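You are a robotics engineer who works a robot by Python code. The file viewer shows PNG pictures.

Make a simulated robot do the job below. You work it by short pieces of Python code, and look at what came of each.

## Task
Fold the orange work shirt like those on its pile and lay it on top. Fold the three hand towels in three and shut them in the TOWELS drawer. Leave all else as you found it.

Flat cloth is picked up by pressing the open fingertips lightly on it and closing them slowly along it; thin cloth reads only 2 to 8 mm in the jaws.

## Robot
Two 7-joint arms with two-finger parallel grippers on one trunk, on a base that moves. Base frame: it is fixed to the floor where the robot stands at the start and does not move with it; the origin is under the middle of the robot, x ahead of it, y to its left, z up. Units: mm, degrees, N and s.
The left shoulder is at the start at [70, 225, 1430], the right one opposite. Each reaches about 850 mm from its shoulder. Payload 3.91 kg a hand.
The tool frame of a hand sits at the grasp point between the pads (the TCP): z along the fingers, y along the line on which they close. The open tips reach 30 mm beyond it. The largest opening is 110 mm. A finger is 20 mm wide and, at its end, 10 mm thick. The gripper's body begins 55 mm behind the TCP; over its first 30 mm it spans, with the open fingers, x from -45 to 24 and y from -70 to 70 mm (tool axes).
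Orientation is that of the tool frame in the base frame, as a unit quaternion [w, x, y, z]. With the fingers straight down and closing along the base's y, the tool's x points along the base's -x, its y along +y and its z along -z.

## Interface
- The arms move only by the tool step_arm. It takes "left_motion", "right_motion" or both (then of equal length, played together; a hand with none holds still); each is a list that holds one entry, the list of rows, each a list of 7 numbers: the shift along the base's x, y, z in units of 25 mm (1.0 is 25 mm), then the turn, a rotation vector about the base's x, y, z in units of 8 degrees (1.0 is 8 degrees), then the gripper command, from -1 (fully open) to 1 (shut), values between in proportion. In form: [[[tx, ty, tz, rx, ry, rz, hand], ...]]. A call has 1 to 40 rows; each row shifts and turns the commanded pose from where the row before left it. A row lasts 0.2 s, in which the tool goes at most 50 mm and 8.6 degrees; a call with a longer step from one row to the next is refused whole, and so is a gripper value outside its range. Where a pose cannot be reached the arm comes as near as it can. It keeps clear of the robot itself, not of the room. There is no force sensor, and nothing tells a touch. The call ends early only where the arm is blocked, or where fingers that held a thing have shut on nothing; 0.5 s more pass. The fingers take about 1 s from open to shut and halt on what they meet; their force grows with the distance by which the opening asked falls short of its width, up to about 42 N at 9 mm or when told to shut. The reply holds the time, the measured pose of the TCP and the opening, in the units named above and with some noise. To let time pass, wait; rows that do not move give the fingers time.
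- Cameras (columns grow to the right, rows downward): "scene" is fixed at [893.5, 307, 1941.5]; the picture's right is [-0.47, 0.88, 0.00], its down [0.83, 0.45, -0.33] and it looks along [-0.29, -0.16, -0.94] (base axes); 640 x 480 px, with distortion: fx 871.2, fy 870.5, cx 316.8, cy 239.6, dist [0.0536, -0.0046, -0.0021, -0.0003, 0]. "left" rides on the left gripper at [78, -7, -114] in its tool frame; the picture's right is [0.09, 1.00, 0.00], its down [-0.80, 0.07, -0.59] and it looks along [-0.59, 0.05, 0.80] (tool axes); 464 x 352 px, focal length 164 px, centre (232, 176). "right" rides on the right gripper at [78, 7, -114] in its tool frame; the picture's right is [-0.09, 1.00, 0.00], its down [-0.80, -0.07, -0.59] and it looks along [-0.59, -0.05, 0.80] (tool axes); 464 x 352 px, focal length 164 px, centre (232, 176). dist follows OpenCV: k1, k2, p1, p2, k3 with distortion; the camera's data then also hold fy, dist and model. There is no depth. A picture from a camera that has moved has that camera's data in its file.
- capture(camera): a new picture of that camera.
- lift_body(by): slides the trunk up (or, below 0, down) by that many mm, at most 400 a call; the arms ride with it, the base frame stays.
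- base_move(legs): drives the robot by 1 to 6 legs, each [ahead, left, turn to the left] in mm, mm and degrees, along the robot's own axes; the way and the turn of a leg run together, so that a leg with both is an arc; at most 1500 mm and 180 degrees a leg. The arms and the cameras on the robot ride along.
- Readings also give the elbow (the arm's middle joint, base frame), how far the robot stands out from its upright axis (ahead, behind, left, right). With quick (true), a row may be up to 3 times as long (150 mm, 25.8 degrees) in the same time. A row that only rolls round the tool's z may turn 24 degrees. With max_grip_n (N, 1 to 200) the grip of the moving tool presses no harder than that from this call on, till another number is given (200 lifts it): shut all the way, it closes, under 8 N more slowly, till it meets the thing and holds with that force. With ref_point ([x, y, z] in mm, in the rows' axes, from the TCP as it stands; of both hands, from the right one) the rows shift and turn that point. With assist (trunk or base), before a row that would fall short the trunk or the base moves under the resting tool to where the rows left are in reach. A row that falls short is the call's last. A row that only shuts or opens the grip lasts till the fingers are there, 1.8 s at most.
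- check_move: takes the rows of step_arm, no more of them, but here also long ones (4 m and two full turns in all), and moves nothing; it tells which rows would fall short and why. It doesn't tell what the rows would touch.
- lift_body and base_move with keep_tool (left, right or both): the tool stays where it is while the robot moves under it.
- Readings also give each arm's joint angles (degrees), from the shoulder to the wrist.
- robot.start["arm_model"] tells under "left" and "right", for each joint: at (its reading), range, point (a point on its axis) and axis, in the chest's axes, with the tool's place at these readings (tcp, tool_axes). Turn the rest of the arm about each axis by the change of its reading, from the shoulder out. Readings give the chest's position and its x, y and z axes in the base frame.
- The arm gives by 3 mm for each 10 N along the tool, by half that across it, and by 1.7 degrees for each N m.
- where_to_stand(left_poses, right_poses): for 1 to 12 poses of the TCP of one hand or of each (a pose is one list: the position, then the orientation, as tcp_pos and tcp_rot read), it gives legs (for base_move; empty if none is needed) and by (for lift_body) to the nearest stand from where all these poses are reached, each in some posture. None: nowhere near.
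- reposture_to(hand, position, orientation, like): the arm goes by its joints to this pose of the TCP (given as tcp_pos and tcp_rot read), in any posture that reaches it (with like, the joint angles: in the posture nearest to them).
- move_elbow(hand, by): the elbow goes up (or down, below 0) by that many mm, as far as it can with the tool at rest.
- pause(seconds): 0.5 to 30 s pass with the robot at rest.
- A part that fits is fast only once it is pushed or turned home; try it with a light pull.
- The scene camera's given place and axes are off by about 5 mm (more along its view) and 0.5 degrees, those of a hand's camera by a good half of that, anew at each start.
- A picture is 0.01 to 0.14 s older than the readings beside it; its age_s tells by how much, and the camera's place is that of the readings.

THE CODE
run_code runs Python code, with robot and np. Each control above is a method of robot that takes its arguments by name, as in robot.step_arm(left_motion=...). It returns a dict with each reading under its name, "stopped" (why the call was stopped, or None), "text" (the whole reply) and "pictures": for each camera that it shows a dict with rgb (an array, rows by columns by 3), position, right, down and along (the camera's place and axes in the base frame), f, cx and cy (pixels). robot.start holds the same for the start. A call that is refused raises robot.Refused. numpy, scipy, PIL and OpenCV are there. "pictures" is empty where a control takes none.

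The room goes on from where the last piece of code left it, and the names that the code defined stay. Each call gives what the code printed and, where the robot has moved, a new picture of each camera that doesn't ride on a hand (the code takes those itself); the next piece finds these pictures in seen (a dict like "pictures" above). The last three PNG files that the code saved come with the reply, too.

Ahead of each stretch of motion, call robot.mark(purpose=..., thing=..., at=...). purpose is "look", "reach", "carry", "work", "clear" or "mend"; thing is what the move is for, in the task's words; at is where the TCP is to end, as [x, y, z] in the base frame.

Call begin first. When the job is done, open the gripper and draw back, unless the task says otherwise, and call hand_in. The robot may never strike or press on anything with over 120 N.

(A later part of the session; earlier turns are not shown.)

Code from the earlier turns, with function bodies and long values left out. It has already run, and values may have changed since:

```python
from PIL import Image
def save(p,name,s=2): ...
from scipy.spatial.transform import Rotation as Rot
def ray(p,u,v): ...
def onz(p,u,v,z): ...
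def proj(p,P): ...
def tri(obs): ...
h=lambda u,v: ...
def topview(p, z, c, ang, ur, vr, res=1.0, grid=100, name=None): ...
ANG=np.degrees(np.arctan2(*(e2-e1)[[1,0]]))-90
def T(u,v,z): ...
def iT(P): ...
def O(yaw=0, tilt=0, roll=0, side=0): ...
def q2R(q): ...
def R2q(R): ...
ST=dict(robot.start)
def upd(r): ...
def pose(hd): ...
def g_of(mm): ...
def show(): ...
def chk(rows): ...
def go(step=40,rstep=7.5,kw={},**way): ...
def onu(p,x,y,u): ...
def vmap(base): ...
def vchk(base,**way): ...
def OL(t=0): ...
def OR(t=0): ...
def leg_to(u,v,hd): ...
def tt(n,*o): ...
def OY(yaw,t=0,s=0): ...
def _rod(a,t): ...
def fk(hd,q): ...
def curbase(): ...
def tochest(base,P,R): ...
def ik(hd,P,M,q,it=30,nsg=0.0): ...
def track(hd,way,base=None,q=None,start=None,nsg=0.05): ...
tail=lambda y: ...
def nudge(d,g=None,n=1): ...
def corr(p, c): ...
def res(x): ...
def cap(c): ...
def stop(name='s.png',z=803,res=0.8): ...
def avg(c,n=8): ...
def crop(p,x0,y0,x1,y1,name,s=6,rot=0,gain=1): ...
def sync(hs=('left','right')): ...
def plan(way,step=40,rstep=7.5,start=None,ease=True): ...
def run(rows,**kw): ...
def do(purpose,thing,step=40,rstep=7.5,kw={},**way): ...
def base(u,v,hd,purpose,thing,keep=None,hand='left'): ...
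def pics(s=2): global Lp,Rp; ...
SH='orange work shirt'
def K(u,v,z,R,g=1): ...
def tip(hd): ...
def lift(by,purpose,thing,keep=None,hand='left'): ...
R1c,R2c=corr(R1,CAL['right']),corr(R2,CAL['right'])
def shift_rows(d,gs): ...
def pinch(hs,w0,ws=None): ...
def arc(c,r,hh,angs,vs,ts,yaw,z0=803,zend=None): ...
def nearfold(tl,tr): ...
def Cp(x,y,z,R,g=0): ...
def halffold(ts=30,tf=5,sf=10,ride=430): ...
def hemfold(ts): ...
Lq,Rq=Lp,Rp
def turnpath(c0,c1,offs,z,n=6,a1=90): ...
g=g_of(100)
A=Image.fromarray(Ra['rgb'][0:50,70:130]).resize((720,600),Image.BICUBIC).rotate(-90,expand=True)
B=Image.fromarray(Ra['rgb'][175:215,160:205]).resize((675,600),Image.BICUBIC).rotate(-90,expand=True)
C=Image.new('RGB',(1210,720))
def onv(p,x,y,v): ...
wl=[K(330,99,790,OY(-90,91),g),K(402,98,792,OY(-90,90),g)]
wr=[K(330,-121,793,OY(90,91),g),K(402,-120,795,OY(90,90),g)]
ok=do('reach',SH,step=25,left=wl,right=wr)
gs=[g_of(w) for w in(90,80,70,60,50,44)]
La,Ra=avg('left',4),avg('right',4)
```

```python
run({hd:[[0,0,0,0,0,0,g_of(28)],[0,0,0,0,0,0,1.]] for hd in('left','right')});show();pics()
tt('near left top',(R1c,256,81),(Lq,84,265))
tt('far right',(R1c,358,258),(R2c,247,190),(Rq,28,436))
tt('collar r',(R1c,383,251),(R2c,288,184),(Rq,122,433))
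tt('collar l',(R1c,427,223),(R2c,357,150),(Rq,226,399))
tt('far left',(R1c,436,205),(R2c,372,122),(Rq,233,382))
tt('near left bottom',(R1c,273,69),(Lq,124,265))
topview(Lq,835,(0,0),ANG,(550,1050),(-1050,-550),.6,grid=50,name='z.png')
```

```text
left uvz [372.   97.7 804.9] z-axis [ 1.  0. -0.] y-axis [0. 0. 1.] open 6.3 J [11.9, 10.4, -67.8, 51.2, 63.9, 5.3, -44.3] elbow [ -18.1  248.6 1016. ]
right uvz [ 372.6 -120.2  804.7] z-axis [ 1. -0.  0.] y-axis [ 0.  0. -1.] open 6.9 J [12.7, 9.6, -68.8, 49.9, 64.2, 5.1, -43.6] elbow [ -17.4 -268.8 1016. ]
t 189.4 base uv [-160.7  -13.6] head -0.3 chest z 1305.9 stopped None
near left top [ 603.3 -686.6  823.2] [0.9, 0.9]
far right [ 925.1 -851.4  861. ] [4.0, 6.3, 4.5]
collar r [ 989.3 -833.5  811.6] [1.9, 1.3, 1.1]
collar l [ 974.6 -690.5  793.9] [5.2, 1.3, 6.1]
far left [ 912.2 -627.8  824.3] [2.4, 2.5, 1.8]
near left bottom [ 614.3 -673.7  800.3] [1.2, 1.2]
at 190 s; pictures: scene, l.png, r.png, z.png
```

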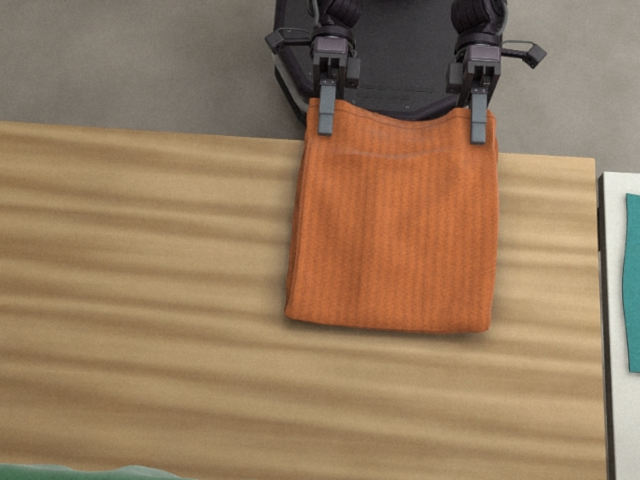

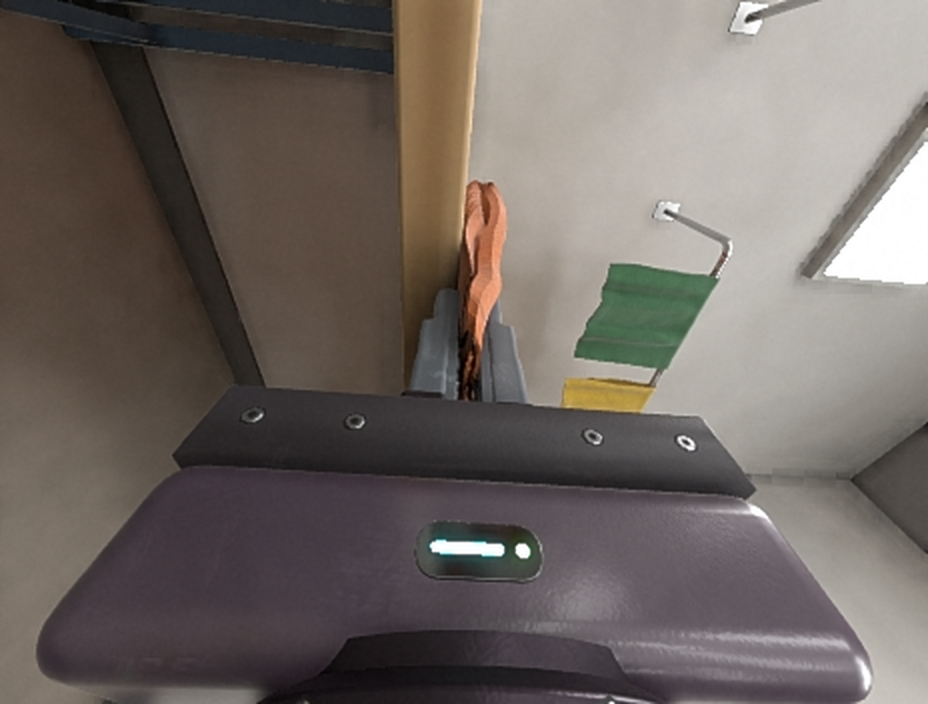

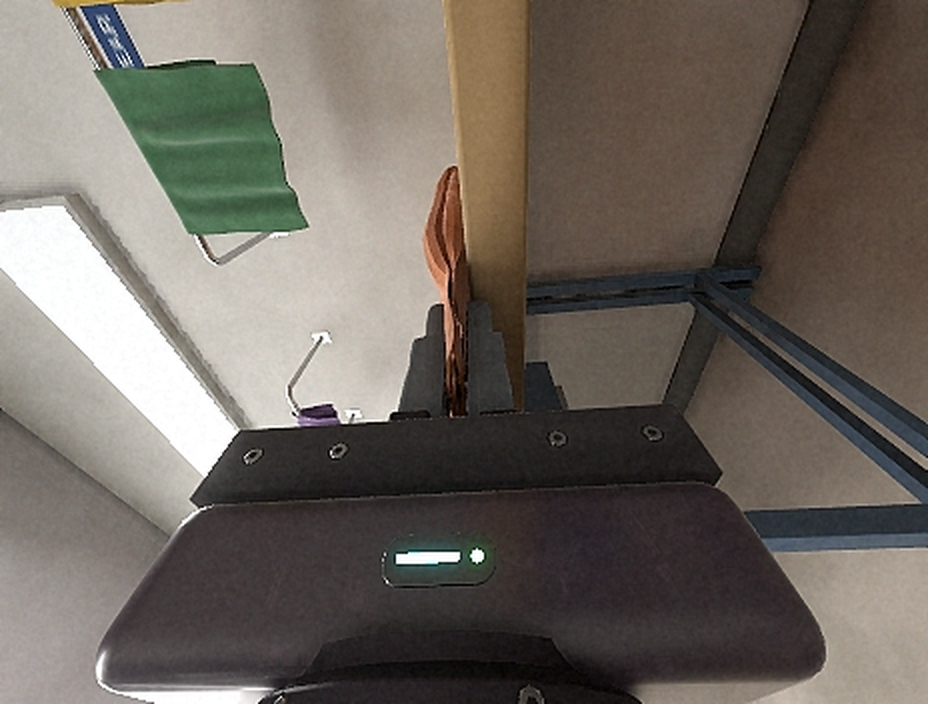

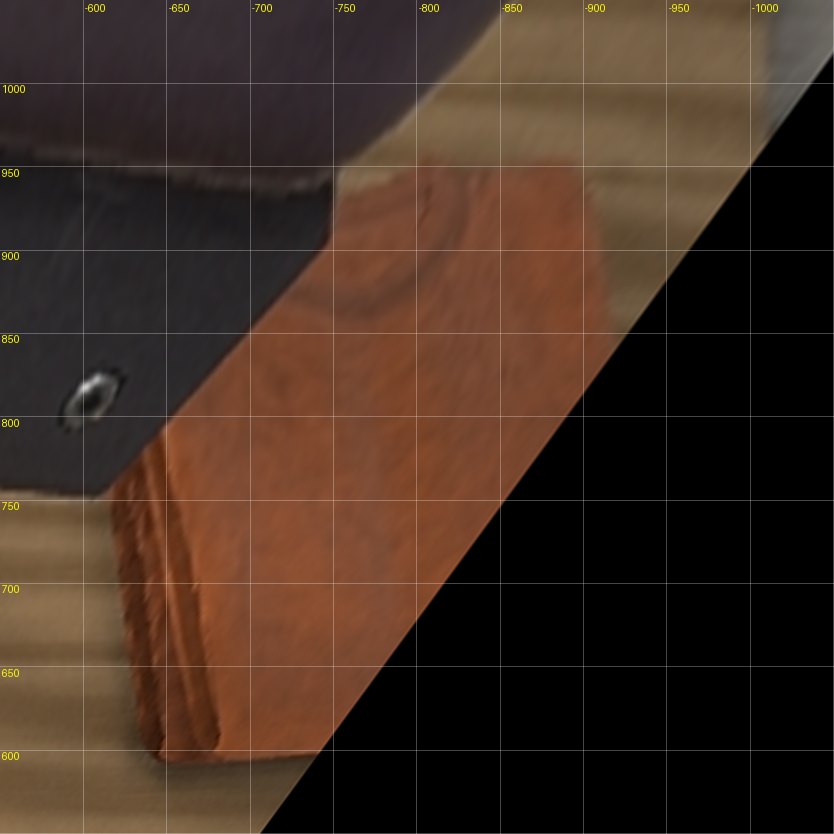

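```python
PA=9.5;pa=np.radians(PA);ax=np.array([np.cos(pa),np.sin(pa)]);lat=np.array([-np.sin(pa),np.cos(pa)]);NE=np.array([615.,-810.])
def OP(hd,t): return Rot.from_euler('z',PA,degrees=True)*OY(-90 if hd=='left' else 90,t)
def PK(hd,x,z,t,g=1,dy=0):
    p=NE+ax*x+lat*((109 if hd=='left' else -109)+dy);return K(p[0],p[1],z,OP(hd,t),g)
lay=[(-5,1140,35),(5,1112,33),(50,1085,31),(110,1035,28),(170,980,24),(230,915,20),(270,852,15)]
for bb in[(240,-690,0,1440),(220,-690,0,1440),(250,-700,-4,1440)]:
    vchk(bb,left=[K(bb[0]+520,bb[1]+110,1090,OY(-90,60))]+[PK('left',*k) for k in lay],right=[K(bb[0]+520,bb[1]-110,1090,OY(90,60))]+[PK('right',*k) for k in lay])
```

```text
(240, -690, 0, 1440) left hand would fall short: row 2, 3, 4, 5, 6, 7 (row 2: the arm would meet the robot's body; short by 118.0 mm and 15.0 degrees; another posture of the arm reaches the last pose; with assist the robot looks for a place from which the rows are in reach)
right hand would fall short: row 2 (row 2: joint 4, 5 at its end (1 is at the shoulder); short by 14.0 mm and 2.0 degrees; another posture of the arm reaches the last pose; with assist the robot looks for a place from which the rows are in reach)
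(220, -690, 0, 1440) left hand would fall short: row 2, 3, 4, 5, 6, 7, 8 (row 2: the arm would meet the robot's body; short by 105.0 mm and 14.0 degrees; the last pose is in reach with the trunk moved by -150.0 mm; with assist the robot looks for a place from which the rows are in reach)
right hand would fall short: row 8 (row 8: the arm is stretched; short by 6.0 mm and 0.0 degrees; the last pose is in reach with the trunk moved by -150.0 mm; with assist the robot looks for a place from which the rows are in reach)
(250, -700, -4, 1440) left hand would fall short: row 2, 3, 4, 5, 6, 7 (row 2: the arm would meet the robot's body; short by 125.0 mm and 16.0 degrees; another posture of the arm reaches the last pose; with assist the robot looks for a place from which the rows are in reach)
right hand would fall short: row 2 (row 2: joint 4, 5 at its end (1 is at the shoulder); short by 7.0 mm and 1.0 degrees; another posture of the arm reaches the last pose; with assist the robot looks for a place from which the rows are in reach)
at 190 s; pictures: scene
```

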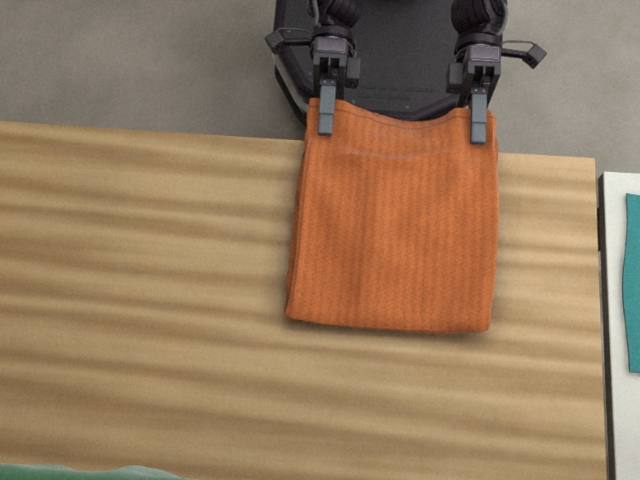

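```python
import io,contextlib
def q(bb,**w):
    with contextlib.redirect_stdout(io.StringIO()): t=vchk(bb,**w)
    import re
    return 'OK' if 'every row' in t else ' | '.join(re.findall(r'(\w+ hand) would fall short: (row [\d, ]+) \((row \d+: [^;]*;[^;]*)',t).__iter__().__next__()) if False else ('OK' if 'every row' in t else str(re.findall(r'(\w+) hand would fall short: row ([\d, ]+) \(row \d+: ([^;]*); short by ([\d.]+)',t)))
for bb in[(240,-690,0,1440),(240,-700,-8,1440),(240,-680,-15,1440),(200,-690,-8,1400),(240,-720,-5,1440)]:
  for tl in(10,22):
    a=np.radians(bb[2]);c=lambda x,y,z,R:K(bb[0]+x*np.cos(a)-y*np.sin(a),bb[1]+x*np.sin(a)+y*np.cos(a),z,Rot.from_euler('z',bb[2],degrees=True)*R)
    print(bb,tl,q(bb,left=[c(560,110,1040,OY(-90,50))]+[PK('left',k[0],k[1],min(tl,k[2])) for k in lay],right=[c(560,-110,1040,OY(90,50))]+[PK('right',*k) for k in lay]))
```

```text
(240, -690, 0, 1440) 10 [('left', '2, 3, 4, 7, 8', "the arm would meet the robot's body", '58.0'), ('right', '2', 'joint 4, 5 at its end (1 is at the shoulder)', '11.0')]
(240, -690, 0, 1440) 22 [('left', '2, 3, 4', "the arm would meet the robot's body", '84.0'), ('right', '2', 'joint 4, 5 at its end (1 is at the shoulder)', '11.0')]
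(240, -700, -8, 1440) 10 [('left', '2, 3, 4', "the arm would meet the robot's body", '63.0'), ('right', '8', 'the arm is stretched', '15.0')]
(240, -700, -8, 1440) 22 [('left', '2, 3, 4', "the arm would meet the robot's body", '86.0'), ('right', '8', 'the arm is stretched', '15.0')]
(240, -680, -15, 1440) 10 [('left', '2, 3, 4', "the arm would meet the robot's body", '76.0'), ('right', '8', 'the arm is stretched', '37.0')]
(240, -680, -15, 1440) 22 [('left', '2, 3, 4, 5', "the arm would meet the robot's body", '96.0'), ('right', '8', 'the arm is stretched', '37.0')]
(200, -690, -8, 1400) 10 [('left', '2, 3, 4', 'joint 6 at its end (1 is at the shoulder)', '54.0'), ('right', '8', 'the arm is stretched', '27.0')]
(200, -690, -8, 1400) 22 [('left', '2, 3, 4', "the arm would meet the robot's body", '72.0'), ('right', '8', 'the arm is stretched', '27.0')]
(240, -720, -5, 1440) 10 [('left', '2, 3, 4', 'joint 6 at its end (1 is at the shoulder)', '46.0'), ('right', '8', 'the arm is stretched', '7.0')]
(240, -720, -5, 1440) 22 [('left', '2, 3, 4', "the arm would meet the robot's body", '75.0'), ('right', '8', 'the arm is stretched', '7.0')]
at 190 s; pictures: scene
```

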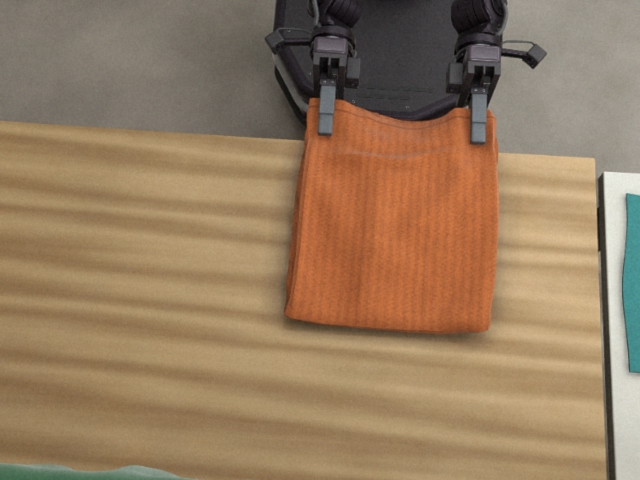

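```python
lay1=[(-5,1140,55),(5,1112,52),(50,1085,46),(110,1035,36),(170,980,25)];lay2=[(170,980,25),(228,917,8),(268,855,-12)]
for b1,b2 in[((110,-700,-3,1440),(335,-700,-3,1440)),((110,-700,-3,1400),(335,-700,-3,1400)),((90,-715,-3,1400),(330,-715,-3,1400))]:
    bb=b1;a=np.radians(bb[2]);c=lambda x,y,z,R:K(bb[0]+x*np.cos(a)-y*np.sin(a),bb[1]+x*np.sin(a)+y*np.cos(a),z,Rot.from_euler('z',bb[2],degrees=True)*R)
    f=lambda k:(k[0]-T(b2[0]-b1[0],0,0),k[1],k[2])
    print(b1,q(b1,left=[c(560,110,1040,OY(-90,60))]+[PK('left',*k) for k in lay1]+[f(PK('left',*k)) for k in lay2],right=[c(560,-110,1040,OY(90,60))]+[PK('right',*k) for k in lay1]+[f(PK('right',*k)) for k in lay2]))
```

```text
(110, -700, -3, 1440) [('left', '2, 3, 4, 9', "the arm would meet the robot's body", '22.0')]
(110, -700, -3, 1400) [('left', '2, 3, 4, 5, 6, 7, 8, 9', "the arm would meet the robot's body", '45.0')]
(90, -715, -3, 1400) [('left', '2, 3, 4, 5, 9', "the arm would meet the robot's body", '34.0')]
at 190 s; pictures: scene
```

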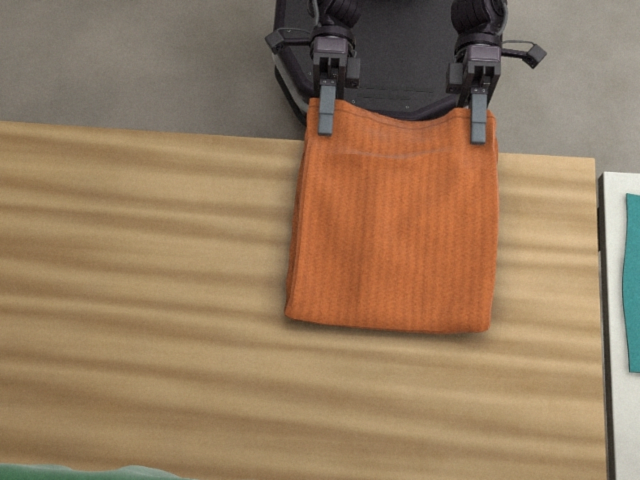

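```python
def remap(b2,b1):
    Rm=Rot.from_euler('z',b1[2]-b2[2],degrees=True);o2=T(b2[0],b2[1],b2[3]);o1=T(b1[0],b1[1],b1[3])
    return lambda k:(Rm.apply(k[0]-o2)+o1,Rm*k[1],k[2])
for b1,b2 in[((110,-700,-12,1440),(335,-720,-3,1440)),((110,-700,-12,1400),(335,-720,-3,1400)),((110,-680,-18,1440),(335,-700,-6,1440)),((130,-720,-10,1440),(335,-735,0,1440))]:
    bb=b1;a=np.radians(bb[2]);c=lambda x,y,z,R:K(bb[0]+x*np.cos(a)-y*np.sin(a),bb[1]+x*np.sin(a)+y*np.cos(a),z,Rot.from_euler('z',bb[2],degrees=True)*R)
    f=remap(b2,b1)
    print(b1,b2,q(b1,left=[c(560,110,1040,OY(-90,60))]+[PK('left',*k) for k in lay1]+[f(PK('left',*k)) for k in lay2],right=[c(560,-110,1040,OY(90,60))]+[PK('right',*k) for k in lay1]+[f(PK('right',*k)) for k in lay2]))
```

```text
(110, -700, -12, 1440) (335, -720, -3, 1440) [('left', '2, 3, 4, 9', "the arm would meet the robot's body", '18.0'), ('right', '9', 'the arm is stretched', '5.0')]
(110, -700, -12, 1400) (335, -720, -3, 1400) [('left', '2, 3, 4, 5, 6, 7, 8, 9', "the arm would meet the robot's body", '38.0')]
(110, -680, -18, 1440) (335, -700, -6, 1440) [('left', '2, 3, 4, 5, 7, 8', "the arm would meet the robot's body", '24.0'), ('right', '9', 'the arm is stretched', '7.0')]
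(130, -720, -10, 1440) (335, -735, 0, 1440) [('left', '2, 3, 4, 9', "the arm would meet the robot's body", '15.0')]
at 190 s; pictures: scene
```

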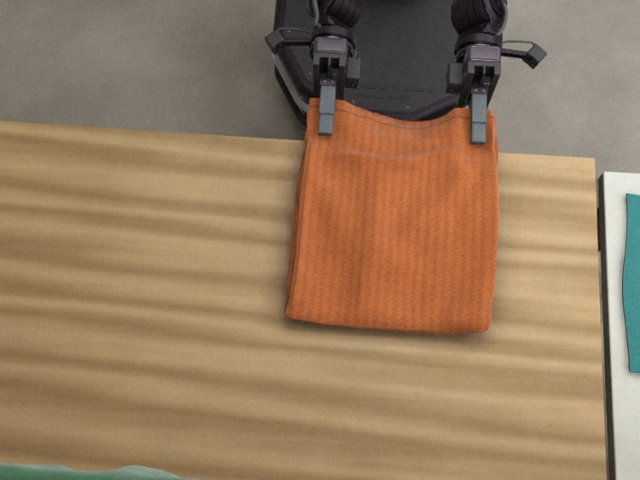

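```python
def PK(hd,x,z,t,g=1,dy=0,yaw=None):
    if yaw is None: yaw=(-17 if hd=='left' else -5)*np.clip((t+12)/45,0.3,1)
    p=NE+ax*x+lat*((109 if hd=='left' else -109)+dy);return K(p[0],p[1],z,Rot.from_euler('z',yaw,degrees=True)*OP(hd,t),g)
for tend in(-12,-4):
 lay2=[(170,980,25),(228,917,10),(268,855,tend)]
 for b1,b2 in[((110,-700,-6,1440),(335,-720,-3,1440)),((110,-700,-6,1410),(335,-720,-3,1410)),((110,-680,-10,1440),(335,-700,-3,1440))]:
    bb=b1;a=np.radians(bb[2]);c=lambda x,y,z,R:K(bb[0]+x*np.cos(a)-y*np.sin(a),bb[1]+x*np.sin(a)+y*np.cos(a),z,Rot.from_euler('z',bb[2],degrees=True)*R)
    f=remap(b2,b1)
    print(tend,b1,b2,q(b1,left=[c(560,110,1040,OY(-90,60))]+[PK('left',*k) for k in lay1]+[f(PK('left',*k)) for k in lay2],right=[c(560,-110,1040,OY(90,60))]+[PK('right',*k) for k in lay1]+[f(PK('right',*k)) for k in lay2]))
```

```text
-12 (110, -700, -6, 1440) (335, -720, -3, 1440) [('right', '9', 'the arm is stretched', '5.0')]
-12 (110, -700, -6, 1410) (335, -720, -3, 1410) OK
-12 (110, -680, -10, 1440) (335, -700, -3, 1440) OK
-4 (110, -700, -6, 1440) (335, -720, -3, 1440) OK
-4 (110, -700, -6, 1410) (335, -720, -3, 1410) OK
-4 (110, -680, -10, 1440) (335, -700, -3, 1440) OK
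at 190 s; pictures: scene
```

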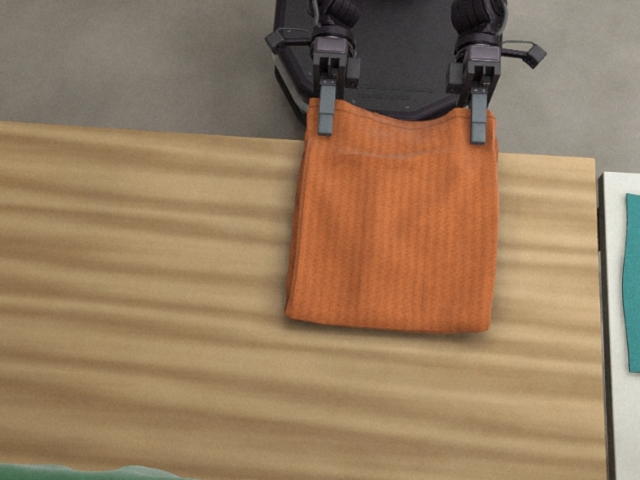

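```python
B1=(110,-690,-8,1425)
ok=do('carry',SH,step=25,left=[K(420,98,860,OY(-90,80)),K(440,98,915,OY(-90,68))],right=[K(420,-120,860,OY(90,80)),K(440,-120,915,OY(90,68))])
if ok:
    lift(119,'carry',SH)
    f=remap(B1,curbase())
    ok=do('carry',SH,step=22,rstep=5,left=[K(420,85,1110,OY(-90,60)),f(PK('left',-5,1150,55))],right=[K(432,-132,1110,OY(90,60)),f(PK('right',-5,1150,55))])
    pics()
```

```text
left uvz [413.   97.7 925.2] z-axis [ 0.93  0.   -0.37] y-axis [0.37 0.   0.93] open 5.9 J [17.1, 29.6, -61.5, 96.4, 43.3, -38.1, -59.2] elbow [   1.4  345.1 1051. ]
right uvz [ 412.3 -119.9  925.6] z-axis [ 0.93 -0.   -0.37] y-axis [-0.37 -0.01 -0.93] open 6.9 J [18.1, 29.5, -62.8, 96.1, 43.1, -38.3, -58.9] elbow [   1.7 -369.6 1053. ]
t 191.4 base uv [-160.7  -13.6] head -0.3 chest z 1306.0 stopped None
left uvz [ 412.9   97.2 1043.2] z-axis [ 0.93  0.   -0.37] y-axis [0.37 0.   0.93] open 5.9 J [17.0, 29.6, -61.6, 96.3, 43.3, -38.0, -59.1] elbow [   1.4  345.1 1170. ]
right uvz [ 412.9 -120.3 1043.4] z-axis [ 0.93  0.   -0.37] y-axis [-0.37 -0.01 -0.93] open 6.9 J [18.2, 29.5, -63.0, 95.9, 43.1, -38.1, -58.7] elbow [   2.6 -370.  1172. ]
t 193.7 base uv [-160.7  -13.6] head -0.3 chest z 1425.0 stopped None
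left lag [-1.3  0.6  0.9]
right lag [-0.9 -0.6  1.7]
left uvz [ 292.9   38.6 1168.1] z-axis [ 0.82  0.01 -0.57] y-axis [0.57 0.   0.82] open 5.9 J [78.6, 27.7, -125.3, 126.1, 76.0, -94.8, -44.8] elbow [ 178.6  336.3 1360. ]
right uvz [ 358.5 -175.9 1168.9] z-axis [ 0.8   0.17 -0.57] y-axis [-0.56 -0.11 -0.82] open 6.9 J [-1.2, 32.9, -12.3, 127.7, -29.2, -56.8, -36.4] elbow [ -76.4 -396.8 1171. ]
t 197.8 base uv [-160.7  -13.6] head -0.3 chest z 1425.1 stopped None
at 199 s; pictures: scene, l.png, r.png
```

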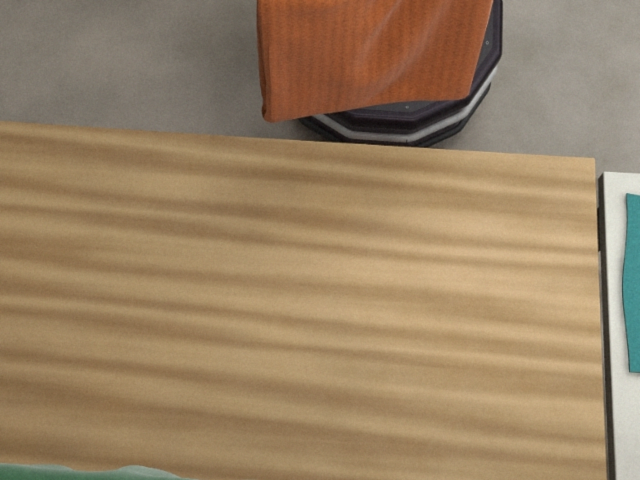

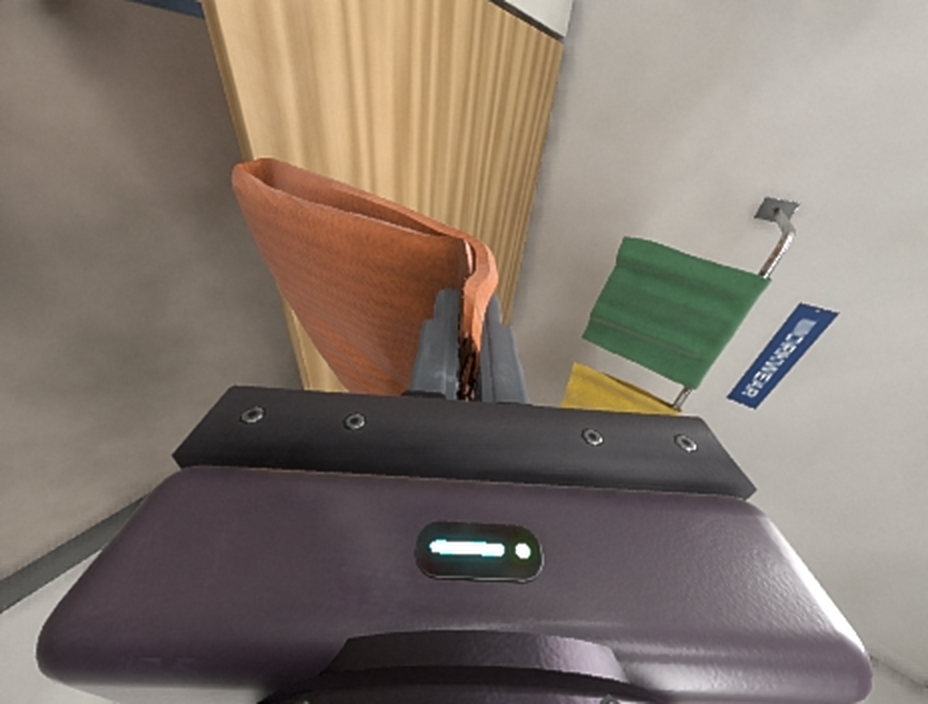

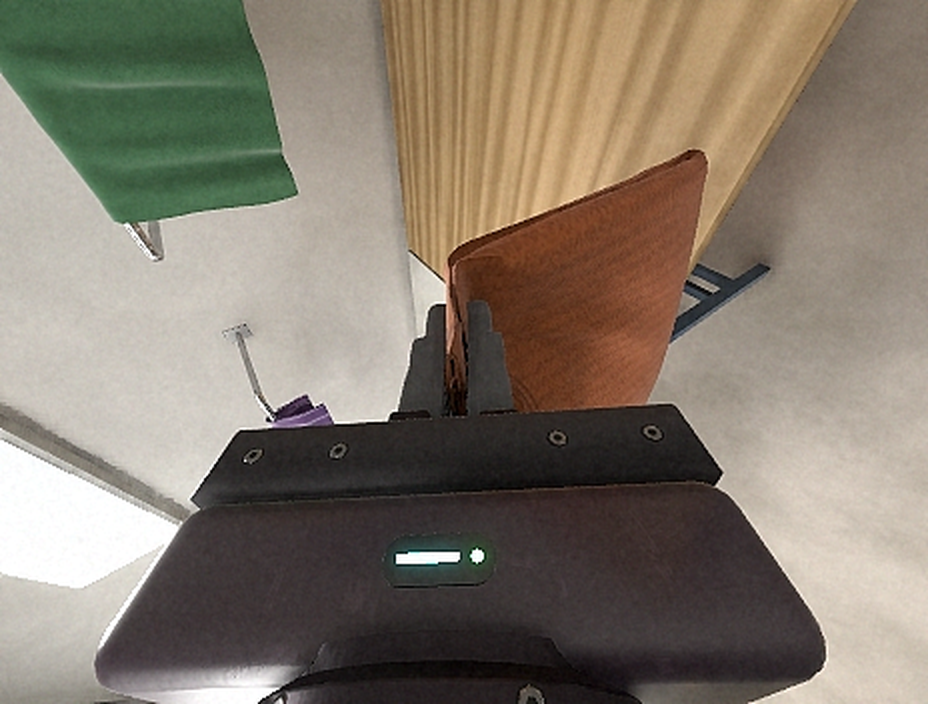

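```python
# how low can the elbow get without swinging to the inside?
q0=np.array(ST['right_joint angles']);P,M,_,_=fk('right',q0);qq=q0.copy()
for i in range(12):
    p,m,pts,axs=fk('right',qq);J=np.concatenate([np.cross(axs,p-pts).T/300,axs.T]);n=np.linalg.svd(J)[2][-1];n*=-np.sign(n[1])
    qq,ep,er,el=ik('right',P,M,qq+n*8);print(qq.round(),el.round())
```

```text
[ -3.  28. -10. 128. -29. -58. -42.] [  72. -364. -267.]
[ -5.  23.  -8. 128. -29. -59. -47.] [  64. -342. -278.]
[ -6.  18.  -6. 128. -28. -60. -53.] [  57. -319. -286.]
[ -7.  14.  -4. 128. -27. -60. -59.] [  51. -295. -292.]
[ -8.   9.  -3. 128. -25. -61. -65.] [  46. -271. -297.]
[ -9.   4.  -1. 128. -24. -62. -71.] [  41. -248. -299.]
[ -9.  -0.  -0. 128. -22. -63. -78.] [  38. -225. -299.]
[-10.  -4.   0. 128. -19. -63. -84.] [  35. -203. -298.]
[-10.  -9.   1. 128. -17. -64. -90.] [  33. -182. -295.]
[-11. -13.   2. 128. -14. -64. -96.] [  32. -161. -291.]
[ -11.  -17.    2.  128.  -11.  -64. -103.] [  32. -141. -286.]
[ -11.  -20.    2.  128.   -8.  -65. -109.] [  32. -123. -280.]
at 199 s; pictures: none, as the robot has not moved
```

```python
robot.mark(purpose='carry',thing=SH,at=pose('right')[0].tolist())
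upd(robot.move_elbow(hand='right',by=-43));show()
print(ST['stands out'])
if ST['stands out'][3]<=345:
    base(B1[0],B1[1],B1[2],'carry',SH);pics();print(tip('left'),tip('right'),ST['stands out'])
```

```text
left uvz [ 292.8   39.5 1168.5] z-axis [ 0.82  0.   -0.57] y-axis [0.57 0.   0.82] open 5.9 J [78.6, 27.7, -125.2, 126.1, 76.0, -94.8, -44.9] elbow [ 178.6  336.3 1360. ]
right uvz [ 358.4 -174.8 1169. ] z-axis [ 0.8   0.17 -0.57] y-axis [-0.56 -0.12 -0.82] open 6.9 J [-7.3, 11.1, -3.1, 127.8, -26.7, -60.8, -61.7] elbow [-107.7 -293.7 1130. ]
t 200.5 base uv [-160.7  -13.6] head -0.3 chest z 1424.8 stopped None
[550.0, 260.0, 420.0, 340.0]
left uvz [ 566.8 -686.1 1168.6] z-axis [ 0.81 -0.11 -0.57] y-axis [ 0.57 -0.07  0.82] open 5.9 J [78.4, 27.7, -125.0, 126.1, 76.1, -94.8, -45.1] elbow [ 492.4 -374.4 1359. ]
right uvz [ 603.3 -907.1 1168.7] z-axis [ 0.82  0.07 -0.57] y-axis [-0.57 -0.04 -0.82] open 6.9 J [-7.3, 11.5, -3.3, 127.8, -26.3, -60.7, -61.7] elbow [ 124.9 -963.2 1131. ]
t 205.3 base uv [ 109.5 -676. ] head -7.9 chest z 1424.8 stopped None
[ 591.2 -689.3 1151.4] [ 627.8 -905.1 1151.6] [550.0, 260.0, 420.0, 340.0]
at 206 s; pictures: scene, l.png, r.png
```

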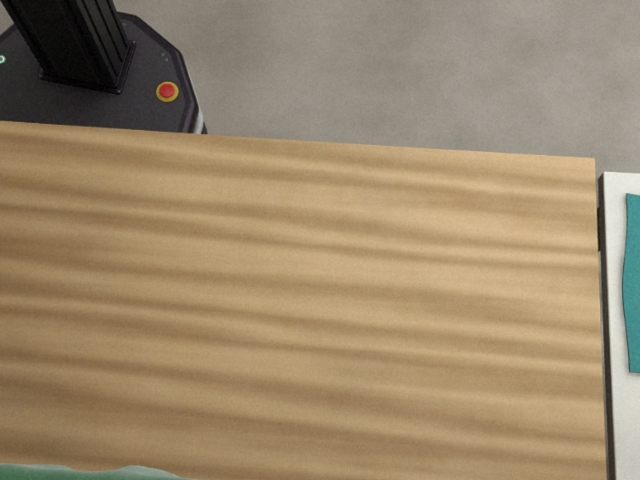

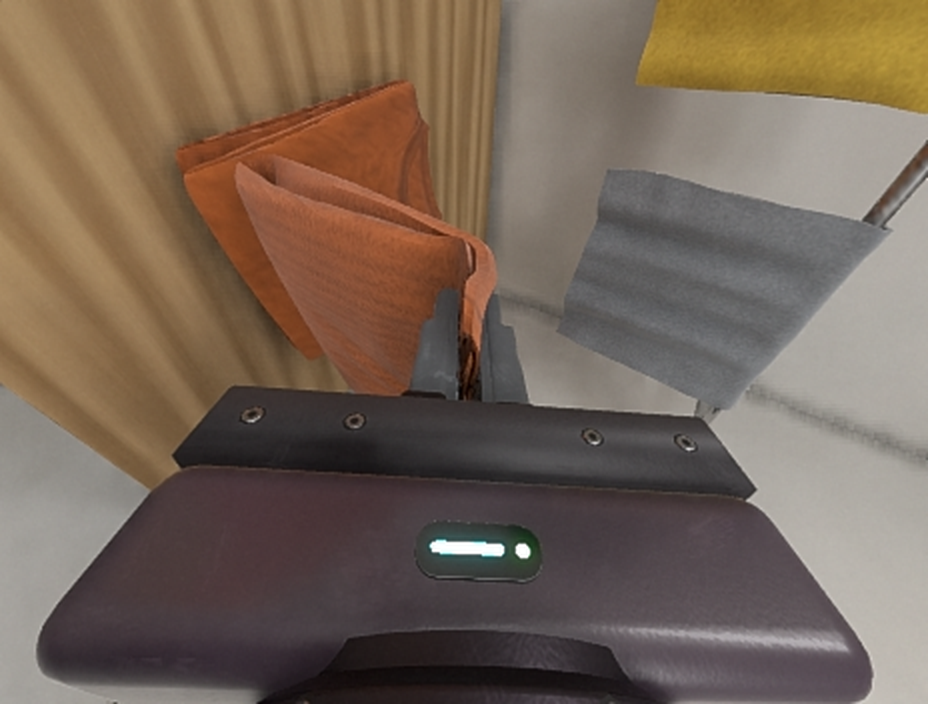

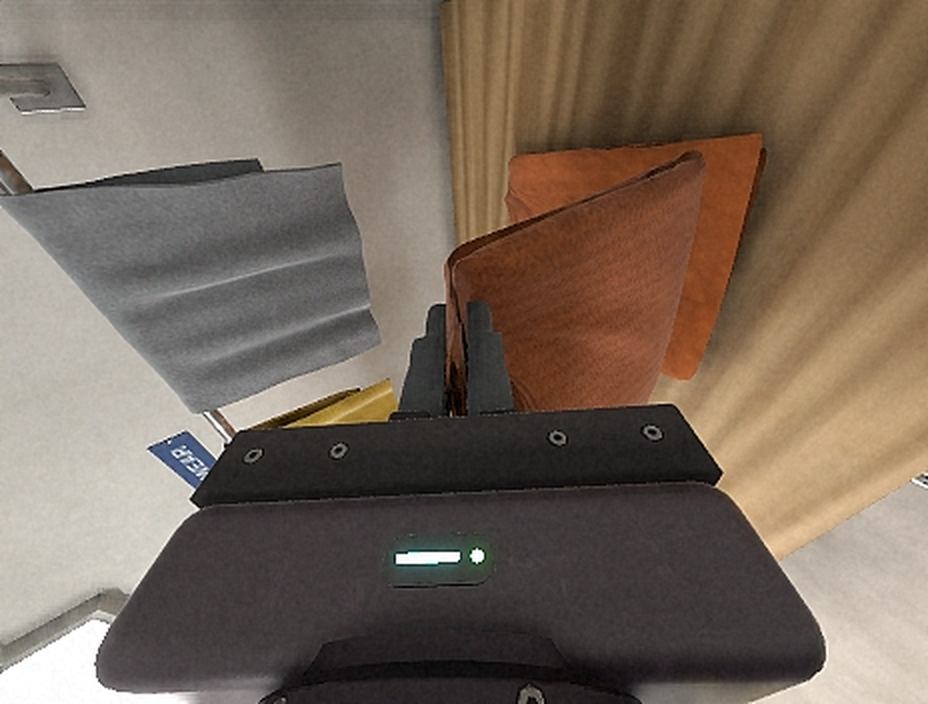

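```python
Lh,Rh=Lp,Rp
nl=tt('pile near left',(Lh,184,178),(Rh,690,378));nr=tt('pile near right',(Lh,313,359),(Rh,760,133))
fl=tt('pile far left',(Lh,411,81),(R1c,436,205),(Rq,233,382));fr=tt('pile far right',(Rh,510,158),(R1c,358,258),(R2c,247,190))
for n,a,b in(('grey bl',(607,170),(381,344)),('grey br',(557,330),(341,163)),('grey tl',(890,230),(197,413)),('grey tr',(727,410),(0,195)),('yel br',(637,83),(391,378))): tt(n,(Lh,*a),(Rh,*b))
for z in(860,870,880): print(z,iT(onz(Lh,*h(240,166),z)),iT(onz(Rh,*h(699,151),z)))
print('wall',iT(onz(Rh,*h(443,5),801)),iT(onz(Lh,*h(0,385),801)),iT(onz(Lh,*h(150,490),801)))
```

```text
pile near left [ 599.8 -684.9  828.2] [1.1, 1.1]
pile near right [ 642.7 -945.5  832.6] [2.8, 2.8]
pile far left [ 908.2 -624.6  829.8] [4.5, 3.5, 1.4]
pile far right [ 962.7 -891.5  826.4] [2.1, 2.0, 2.3]
grey bl [ 910.9 -691.2 1119.3] [2.5, 2.5]
grey br [ 915.7 -930.3 1108.8] [3.4, 3.4]
grey tl [ 914.1 -700.4 1358.7] [5.5, 5.5]
grey tr [ 913.6 -945.8 1358.6] [5.1, 5.1]
yel br [ 914.8 -615.1 1120.5] [5.7, 5.7]
860 [ 639.2 -677.2  860. ] [ 670.6 -933.3  860. ]
870 [ 634.9 -675.   870. ] [ 666.3 -935.   870. ]
880 [ 630.5 -672.8  880. ] [ 662.  -936.7  880. ]
wall [ 1164.9 -1084.7   801. ] [ 406.1 -810.7  801. ] [  407.5 -1009.5   801. ]
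at 206 s; pictures: none, as the robot has not moved
```

```python
PA=10.2;pa=np.radians(PA);ax=np.array([np.cos(pa),np.sin(pa)]);lat=np.array([-np.sin(pa),np.cos(pa)]);NE=np.array([620.,-815.])
st1=[(-25,1140,55,14),(-25,1119,55,14),(-5,1112,52,13)]
ok=do('carry',SH,step=12,left=[PK('left',x,z,t,1,dy) for x,z,t,dy in st1],right=[PK('right',x,z,t,1,dy) for x,z,t,dy in st1])
pics()
```

```text
left uvz [ 569.4 -691.9 1130.3] z-axis [ 0.79 -0.09 -0.61] y-axis [ 0.61 -0.07  0.79] open 5.9 J [56.9, 38.2, -99.9, 124.6, 26.3, -86.7, -17.6] elbow [ 439.4 -321.8 1287. ]
right uvz [ 608.2 -912.  1130.9] z-axis [ 0.78  0.07 -0.62] y-axis [-0.62 -0.06 -0.79] open 6.9 J [-7.3, 12.7, -3.9, 122.7, -25.6, -58.3, -62.7] elbow [ 124.2 -969.5 1132. ]
t 208.6 base uv [ 109.5 -676. ] head -7.9 chest z 1425.0 stopped None
at 209 s; pictures: scene, l.png, r.png
```

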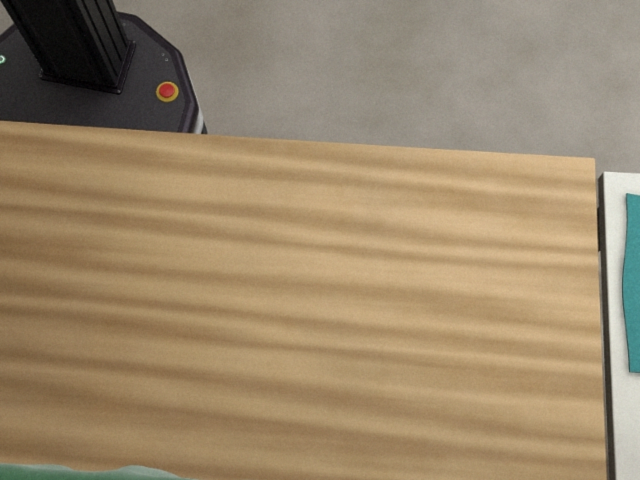

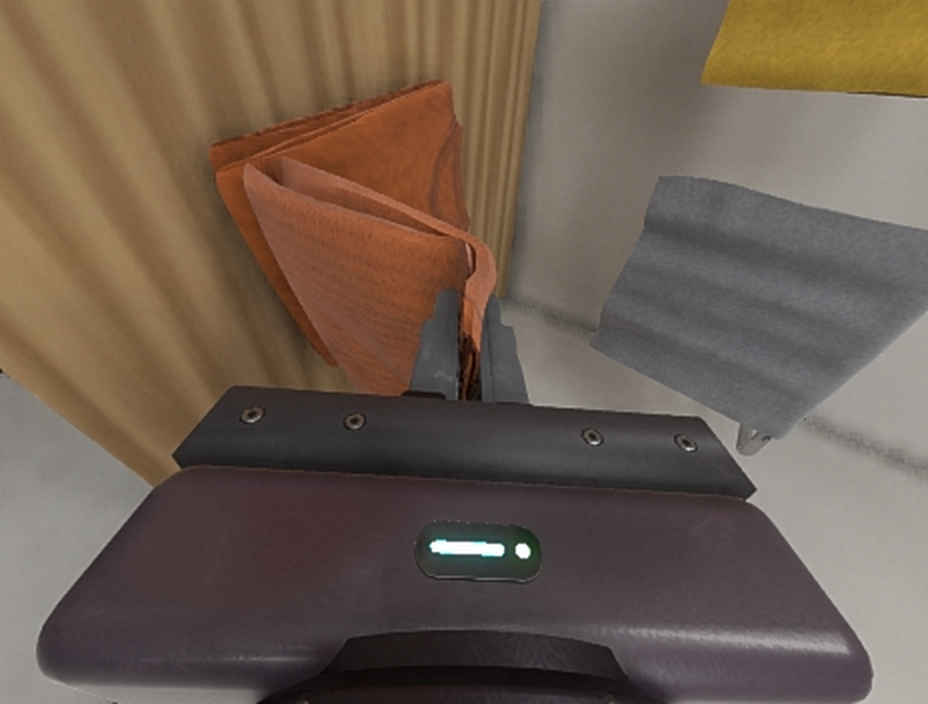

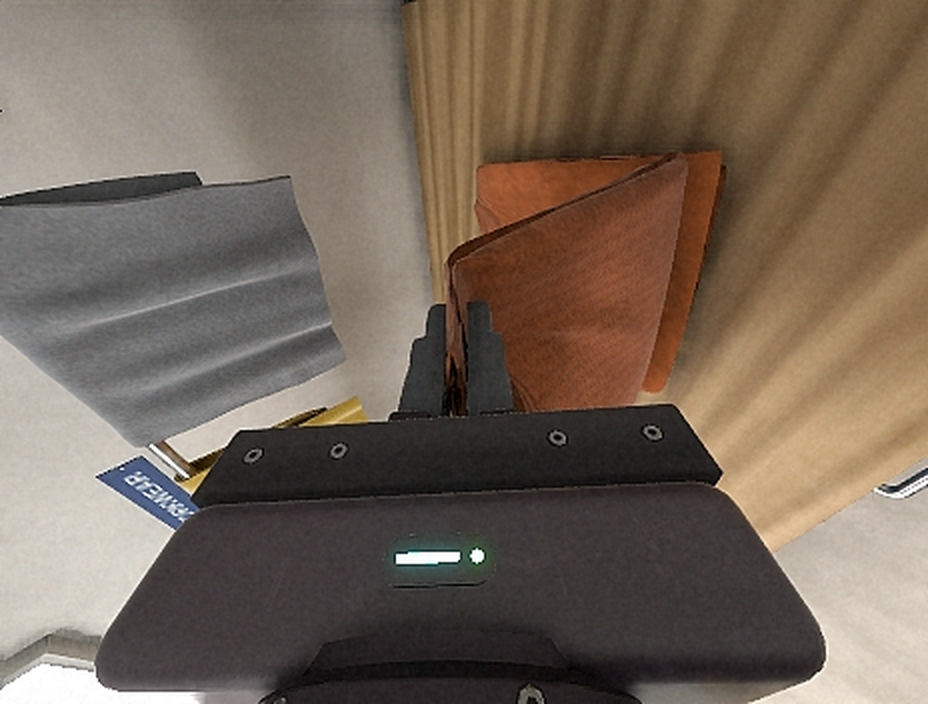

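```python
def pc(P): d=np.array(P[:2])-NE;return (round(float(d@ax),1),round(float(d@lat),1))
for z in(836,846,856): print(z,pc(iT(onz(Lp,*h(248,165),z))),pc(iT(onz(Rp,*h(680,152),z))))
st1=[(-18,1109,52,12),(-18,1099,52,12),(25,1081,48,11)]
ok=do('carry',SH,step=9,left=[PK('left',x,z,t,1,dy) for x,z,t,dy in st1],right=[PK('right',x,z,t,1,dy) for x,z,t,dy in st1])
pics()
```

```text
836 (31.2, 132.6) (25.1, -133.6)
846 (27.6, 135.4) (20.9, -134.5)
856 (24.0, 138.1) (16.6, -135.4)
left uvz [ 601.7 -689.2 1100.6] z-axis [ 0.74 -0.08 -0.67] y-axis [ 0.66 -0.07  0.74] open 5.9 J [38.2, 36.7, -79.0, 117.5, 21.1, -80.0, -28.6] elbow [ 392.  -322.3 1229. ]
right uvz [ 639.6 -907.9 1101. ] z-axis [ 0.74  0.07 -0.67] y-axis [-0.67 -0.06 -0.74] open 6.9 J [-0.9, 11.7, -6.8, 113.3, -24.4, -59.4, -63.9] elbow [ 157.8 -968.2 1131. ]
t 212.0 base uv [ 109.5 -676. ] head -7.9 chest z 1424.9 stopped None
at 213 s; pictures: scene, l.png, r.png
```

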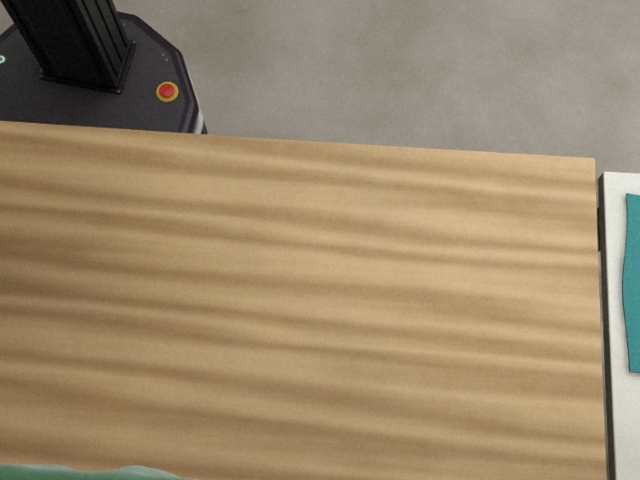

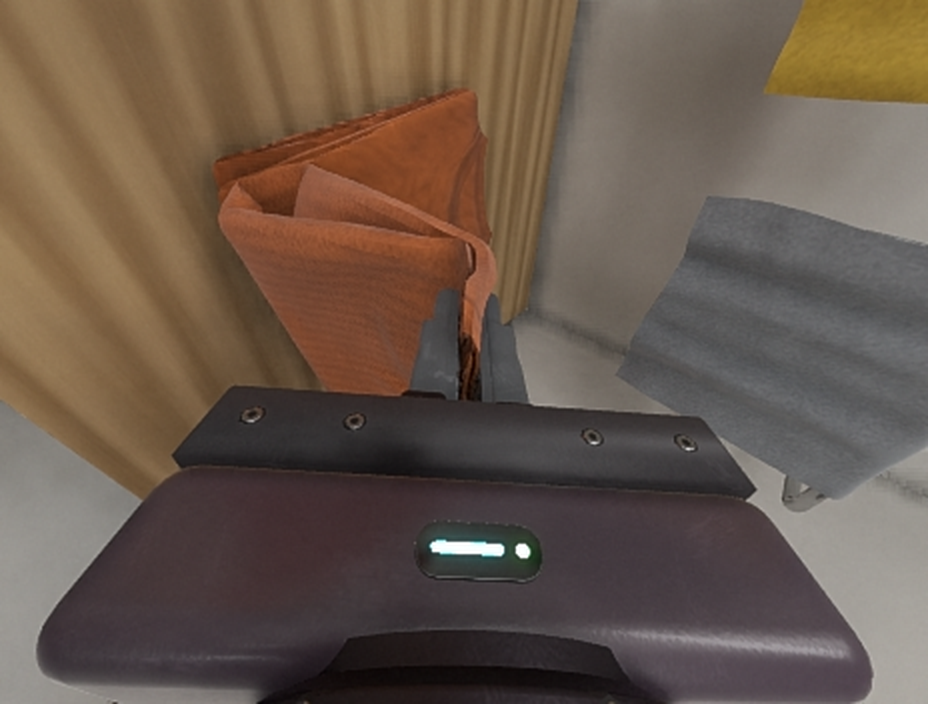

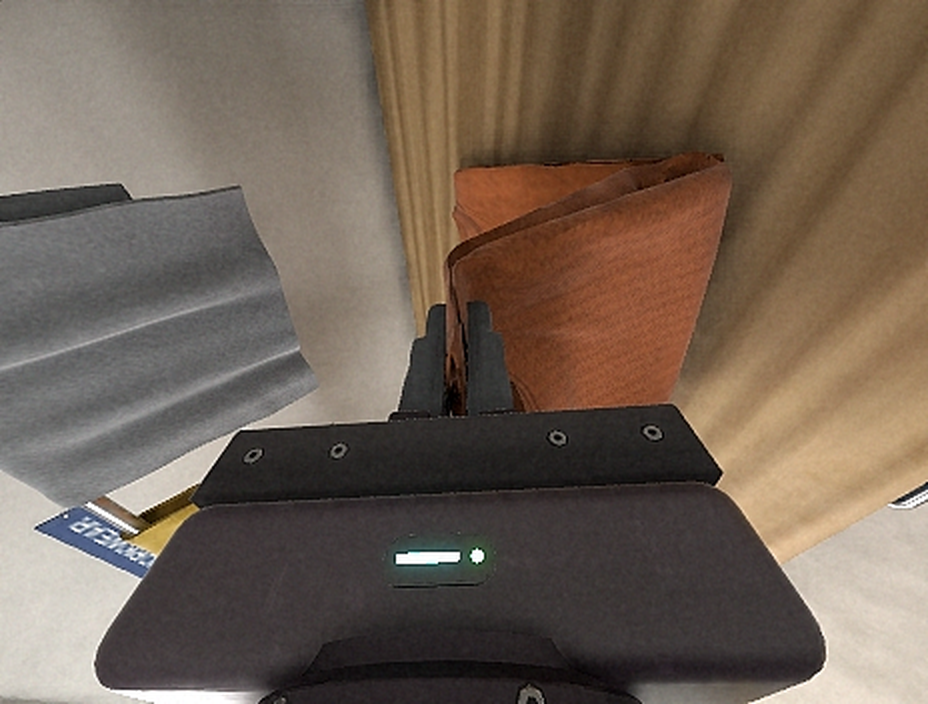

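```python
st1=[(55,1066,44,10),(90,1038,39,9),(160,976,27,7)]
ok=do('carry',SH,step=14,left=[PK('left',x,z,t,1,dy) for x,z,t,dy in st1],right=[PK('right',x,z,t,1,dy) for x,z,t,dy in st1])
pics();print(ST['stands out'])
```

```text
left lag [ 1.4  1.3 -0.9]
left uvz [ 744.7 -670.1 1001.8] z-axis [ 0.46 -0.04 -0.89] y-axis [ 0.89 -0.07  0.46] open 5.9 J [25.0, 6.4, -28.2, 76.0, -10.4, -71.2, -48.6] elbow [ 356.9 -457.9 1161. ]
right uvz [ 783.1 -887.8 1002.2] z-axis [ 0.45  0.05 -0.89] y-axis [-0.89 -0.09 -0.45] open 6.9 J [36.0, 2.2, -14.9, 56.3, -22.5, -61.6, -67.8] elbow [ 339.3 -940.6 1194. ]
t 216.5 base uv [ 109.5 -676. ] head -7.9 chest z 1424.9 stopped None
[720.0, 260.0, 320.0, 290.0]
at 217 s; pictures: scene, l.png, r.png
```

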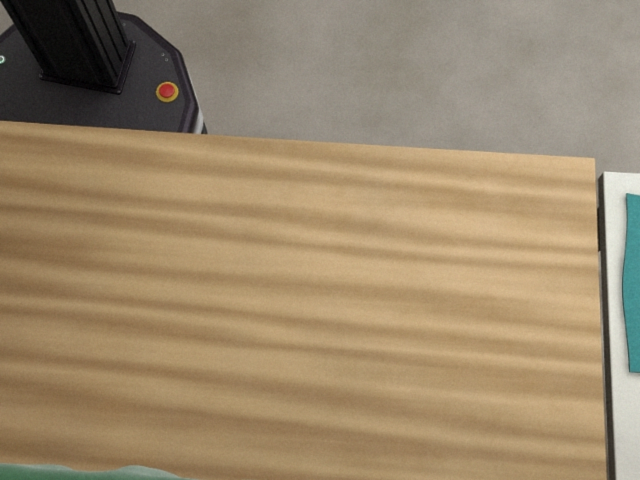

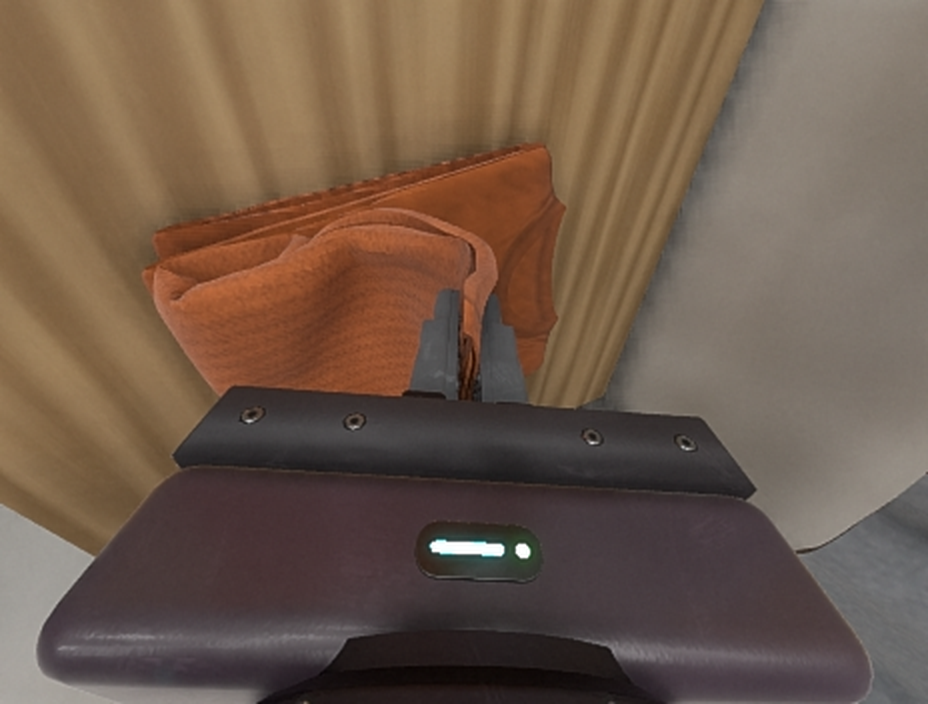

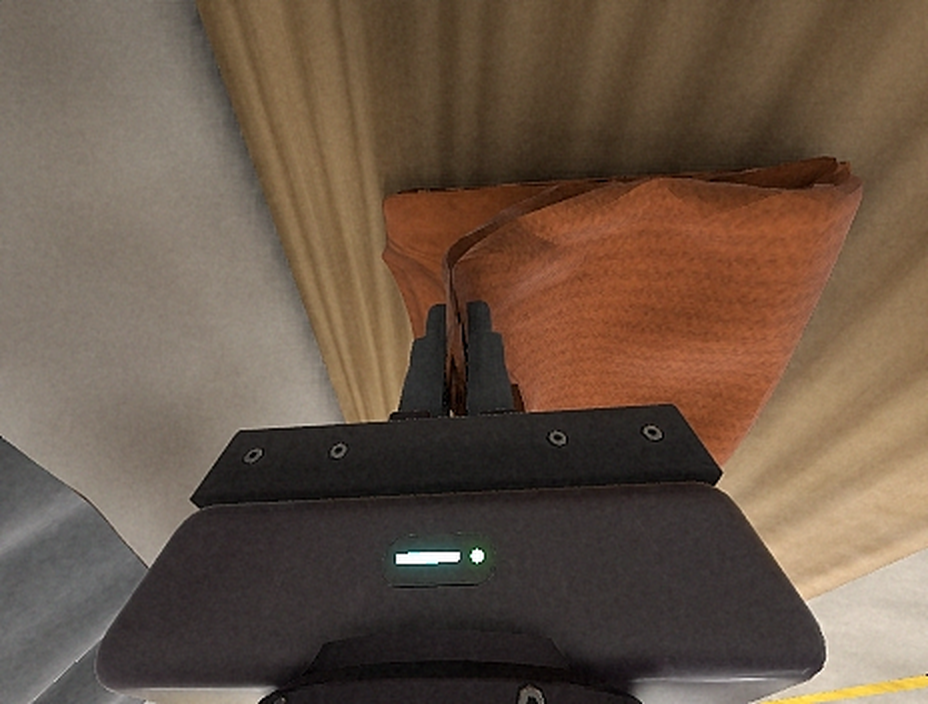

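```python
base(230,-680,-5,'carry',SH,keep='both');print(ST['stands out'])
if iT(ST['right_elbow'])[1]>-975:
    base(332,-690,-2,'carry',SH,keep='both');print(ST['stands out'])
pics();print(tip('left'),tip('right'))
```

```text
left uvz [ 743.  -670.3 1001.8] z-axis [ 0.45 -0.03 -0.89] y-axis [ 0.89 -0.07  0.45] open 5.9 J [12.2, 14.5, -39.3, 98.6, -6.0, -78.1, -42.0] elbow [ 402.4 -406.1 1141. ]
right uvz [ 780.7 -888.4 1002. ] z-axis [ 0.45  0.05 -0.89] y-axis [-0.89 -0.09 -0.45] open 6.9 J [8.9, 6.6, -7.6, 92.8, -28.9, -71.3, -63.0] elbow [ 343.6 -948.1 1133. ]
t 219.5 base uv [ 229.4 -677.7] head -5.1 chest z 1424.3 stopped None
[600.0, 260.0, 360.0, 310.0]
left uvz [ 741.5 -669.9 1002.3] z-axis [ 0.45 -0.03 -0.89] y-axis [ 0.89 -0.06  0.45] open 5.9 J [8.9, 26.0, -54.6, 113.1, 0.0, -81.0, -33.2] elbow [ 468.4 -354.7 1153. ]
right uvz [ 779.1 -888.3 1003.3] z-axis [ 0.45  0.05 -0.89] y-axis [-0.89 -0.1  -0.45] open 6.9 J [-12.3, 10.7, -4.5, 114.5, -30.2, -71.5, -58.2] elbow [ 349.4 -971.6 1132. ]
t 222.5 base uv [ 334.1 -691.3] head -1.8 chest z 1424.3 stopped None
[480.0, 260.0, 420.0, 340.0]
[ 755.  -670.9  975.5] [ 792.6 -886.8  976.5]
at 223 s; pictures: scene, l.png, r.png
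```

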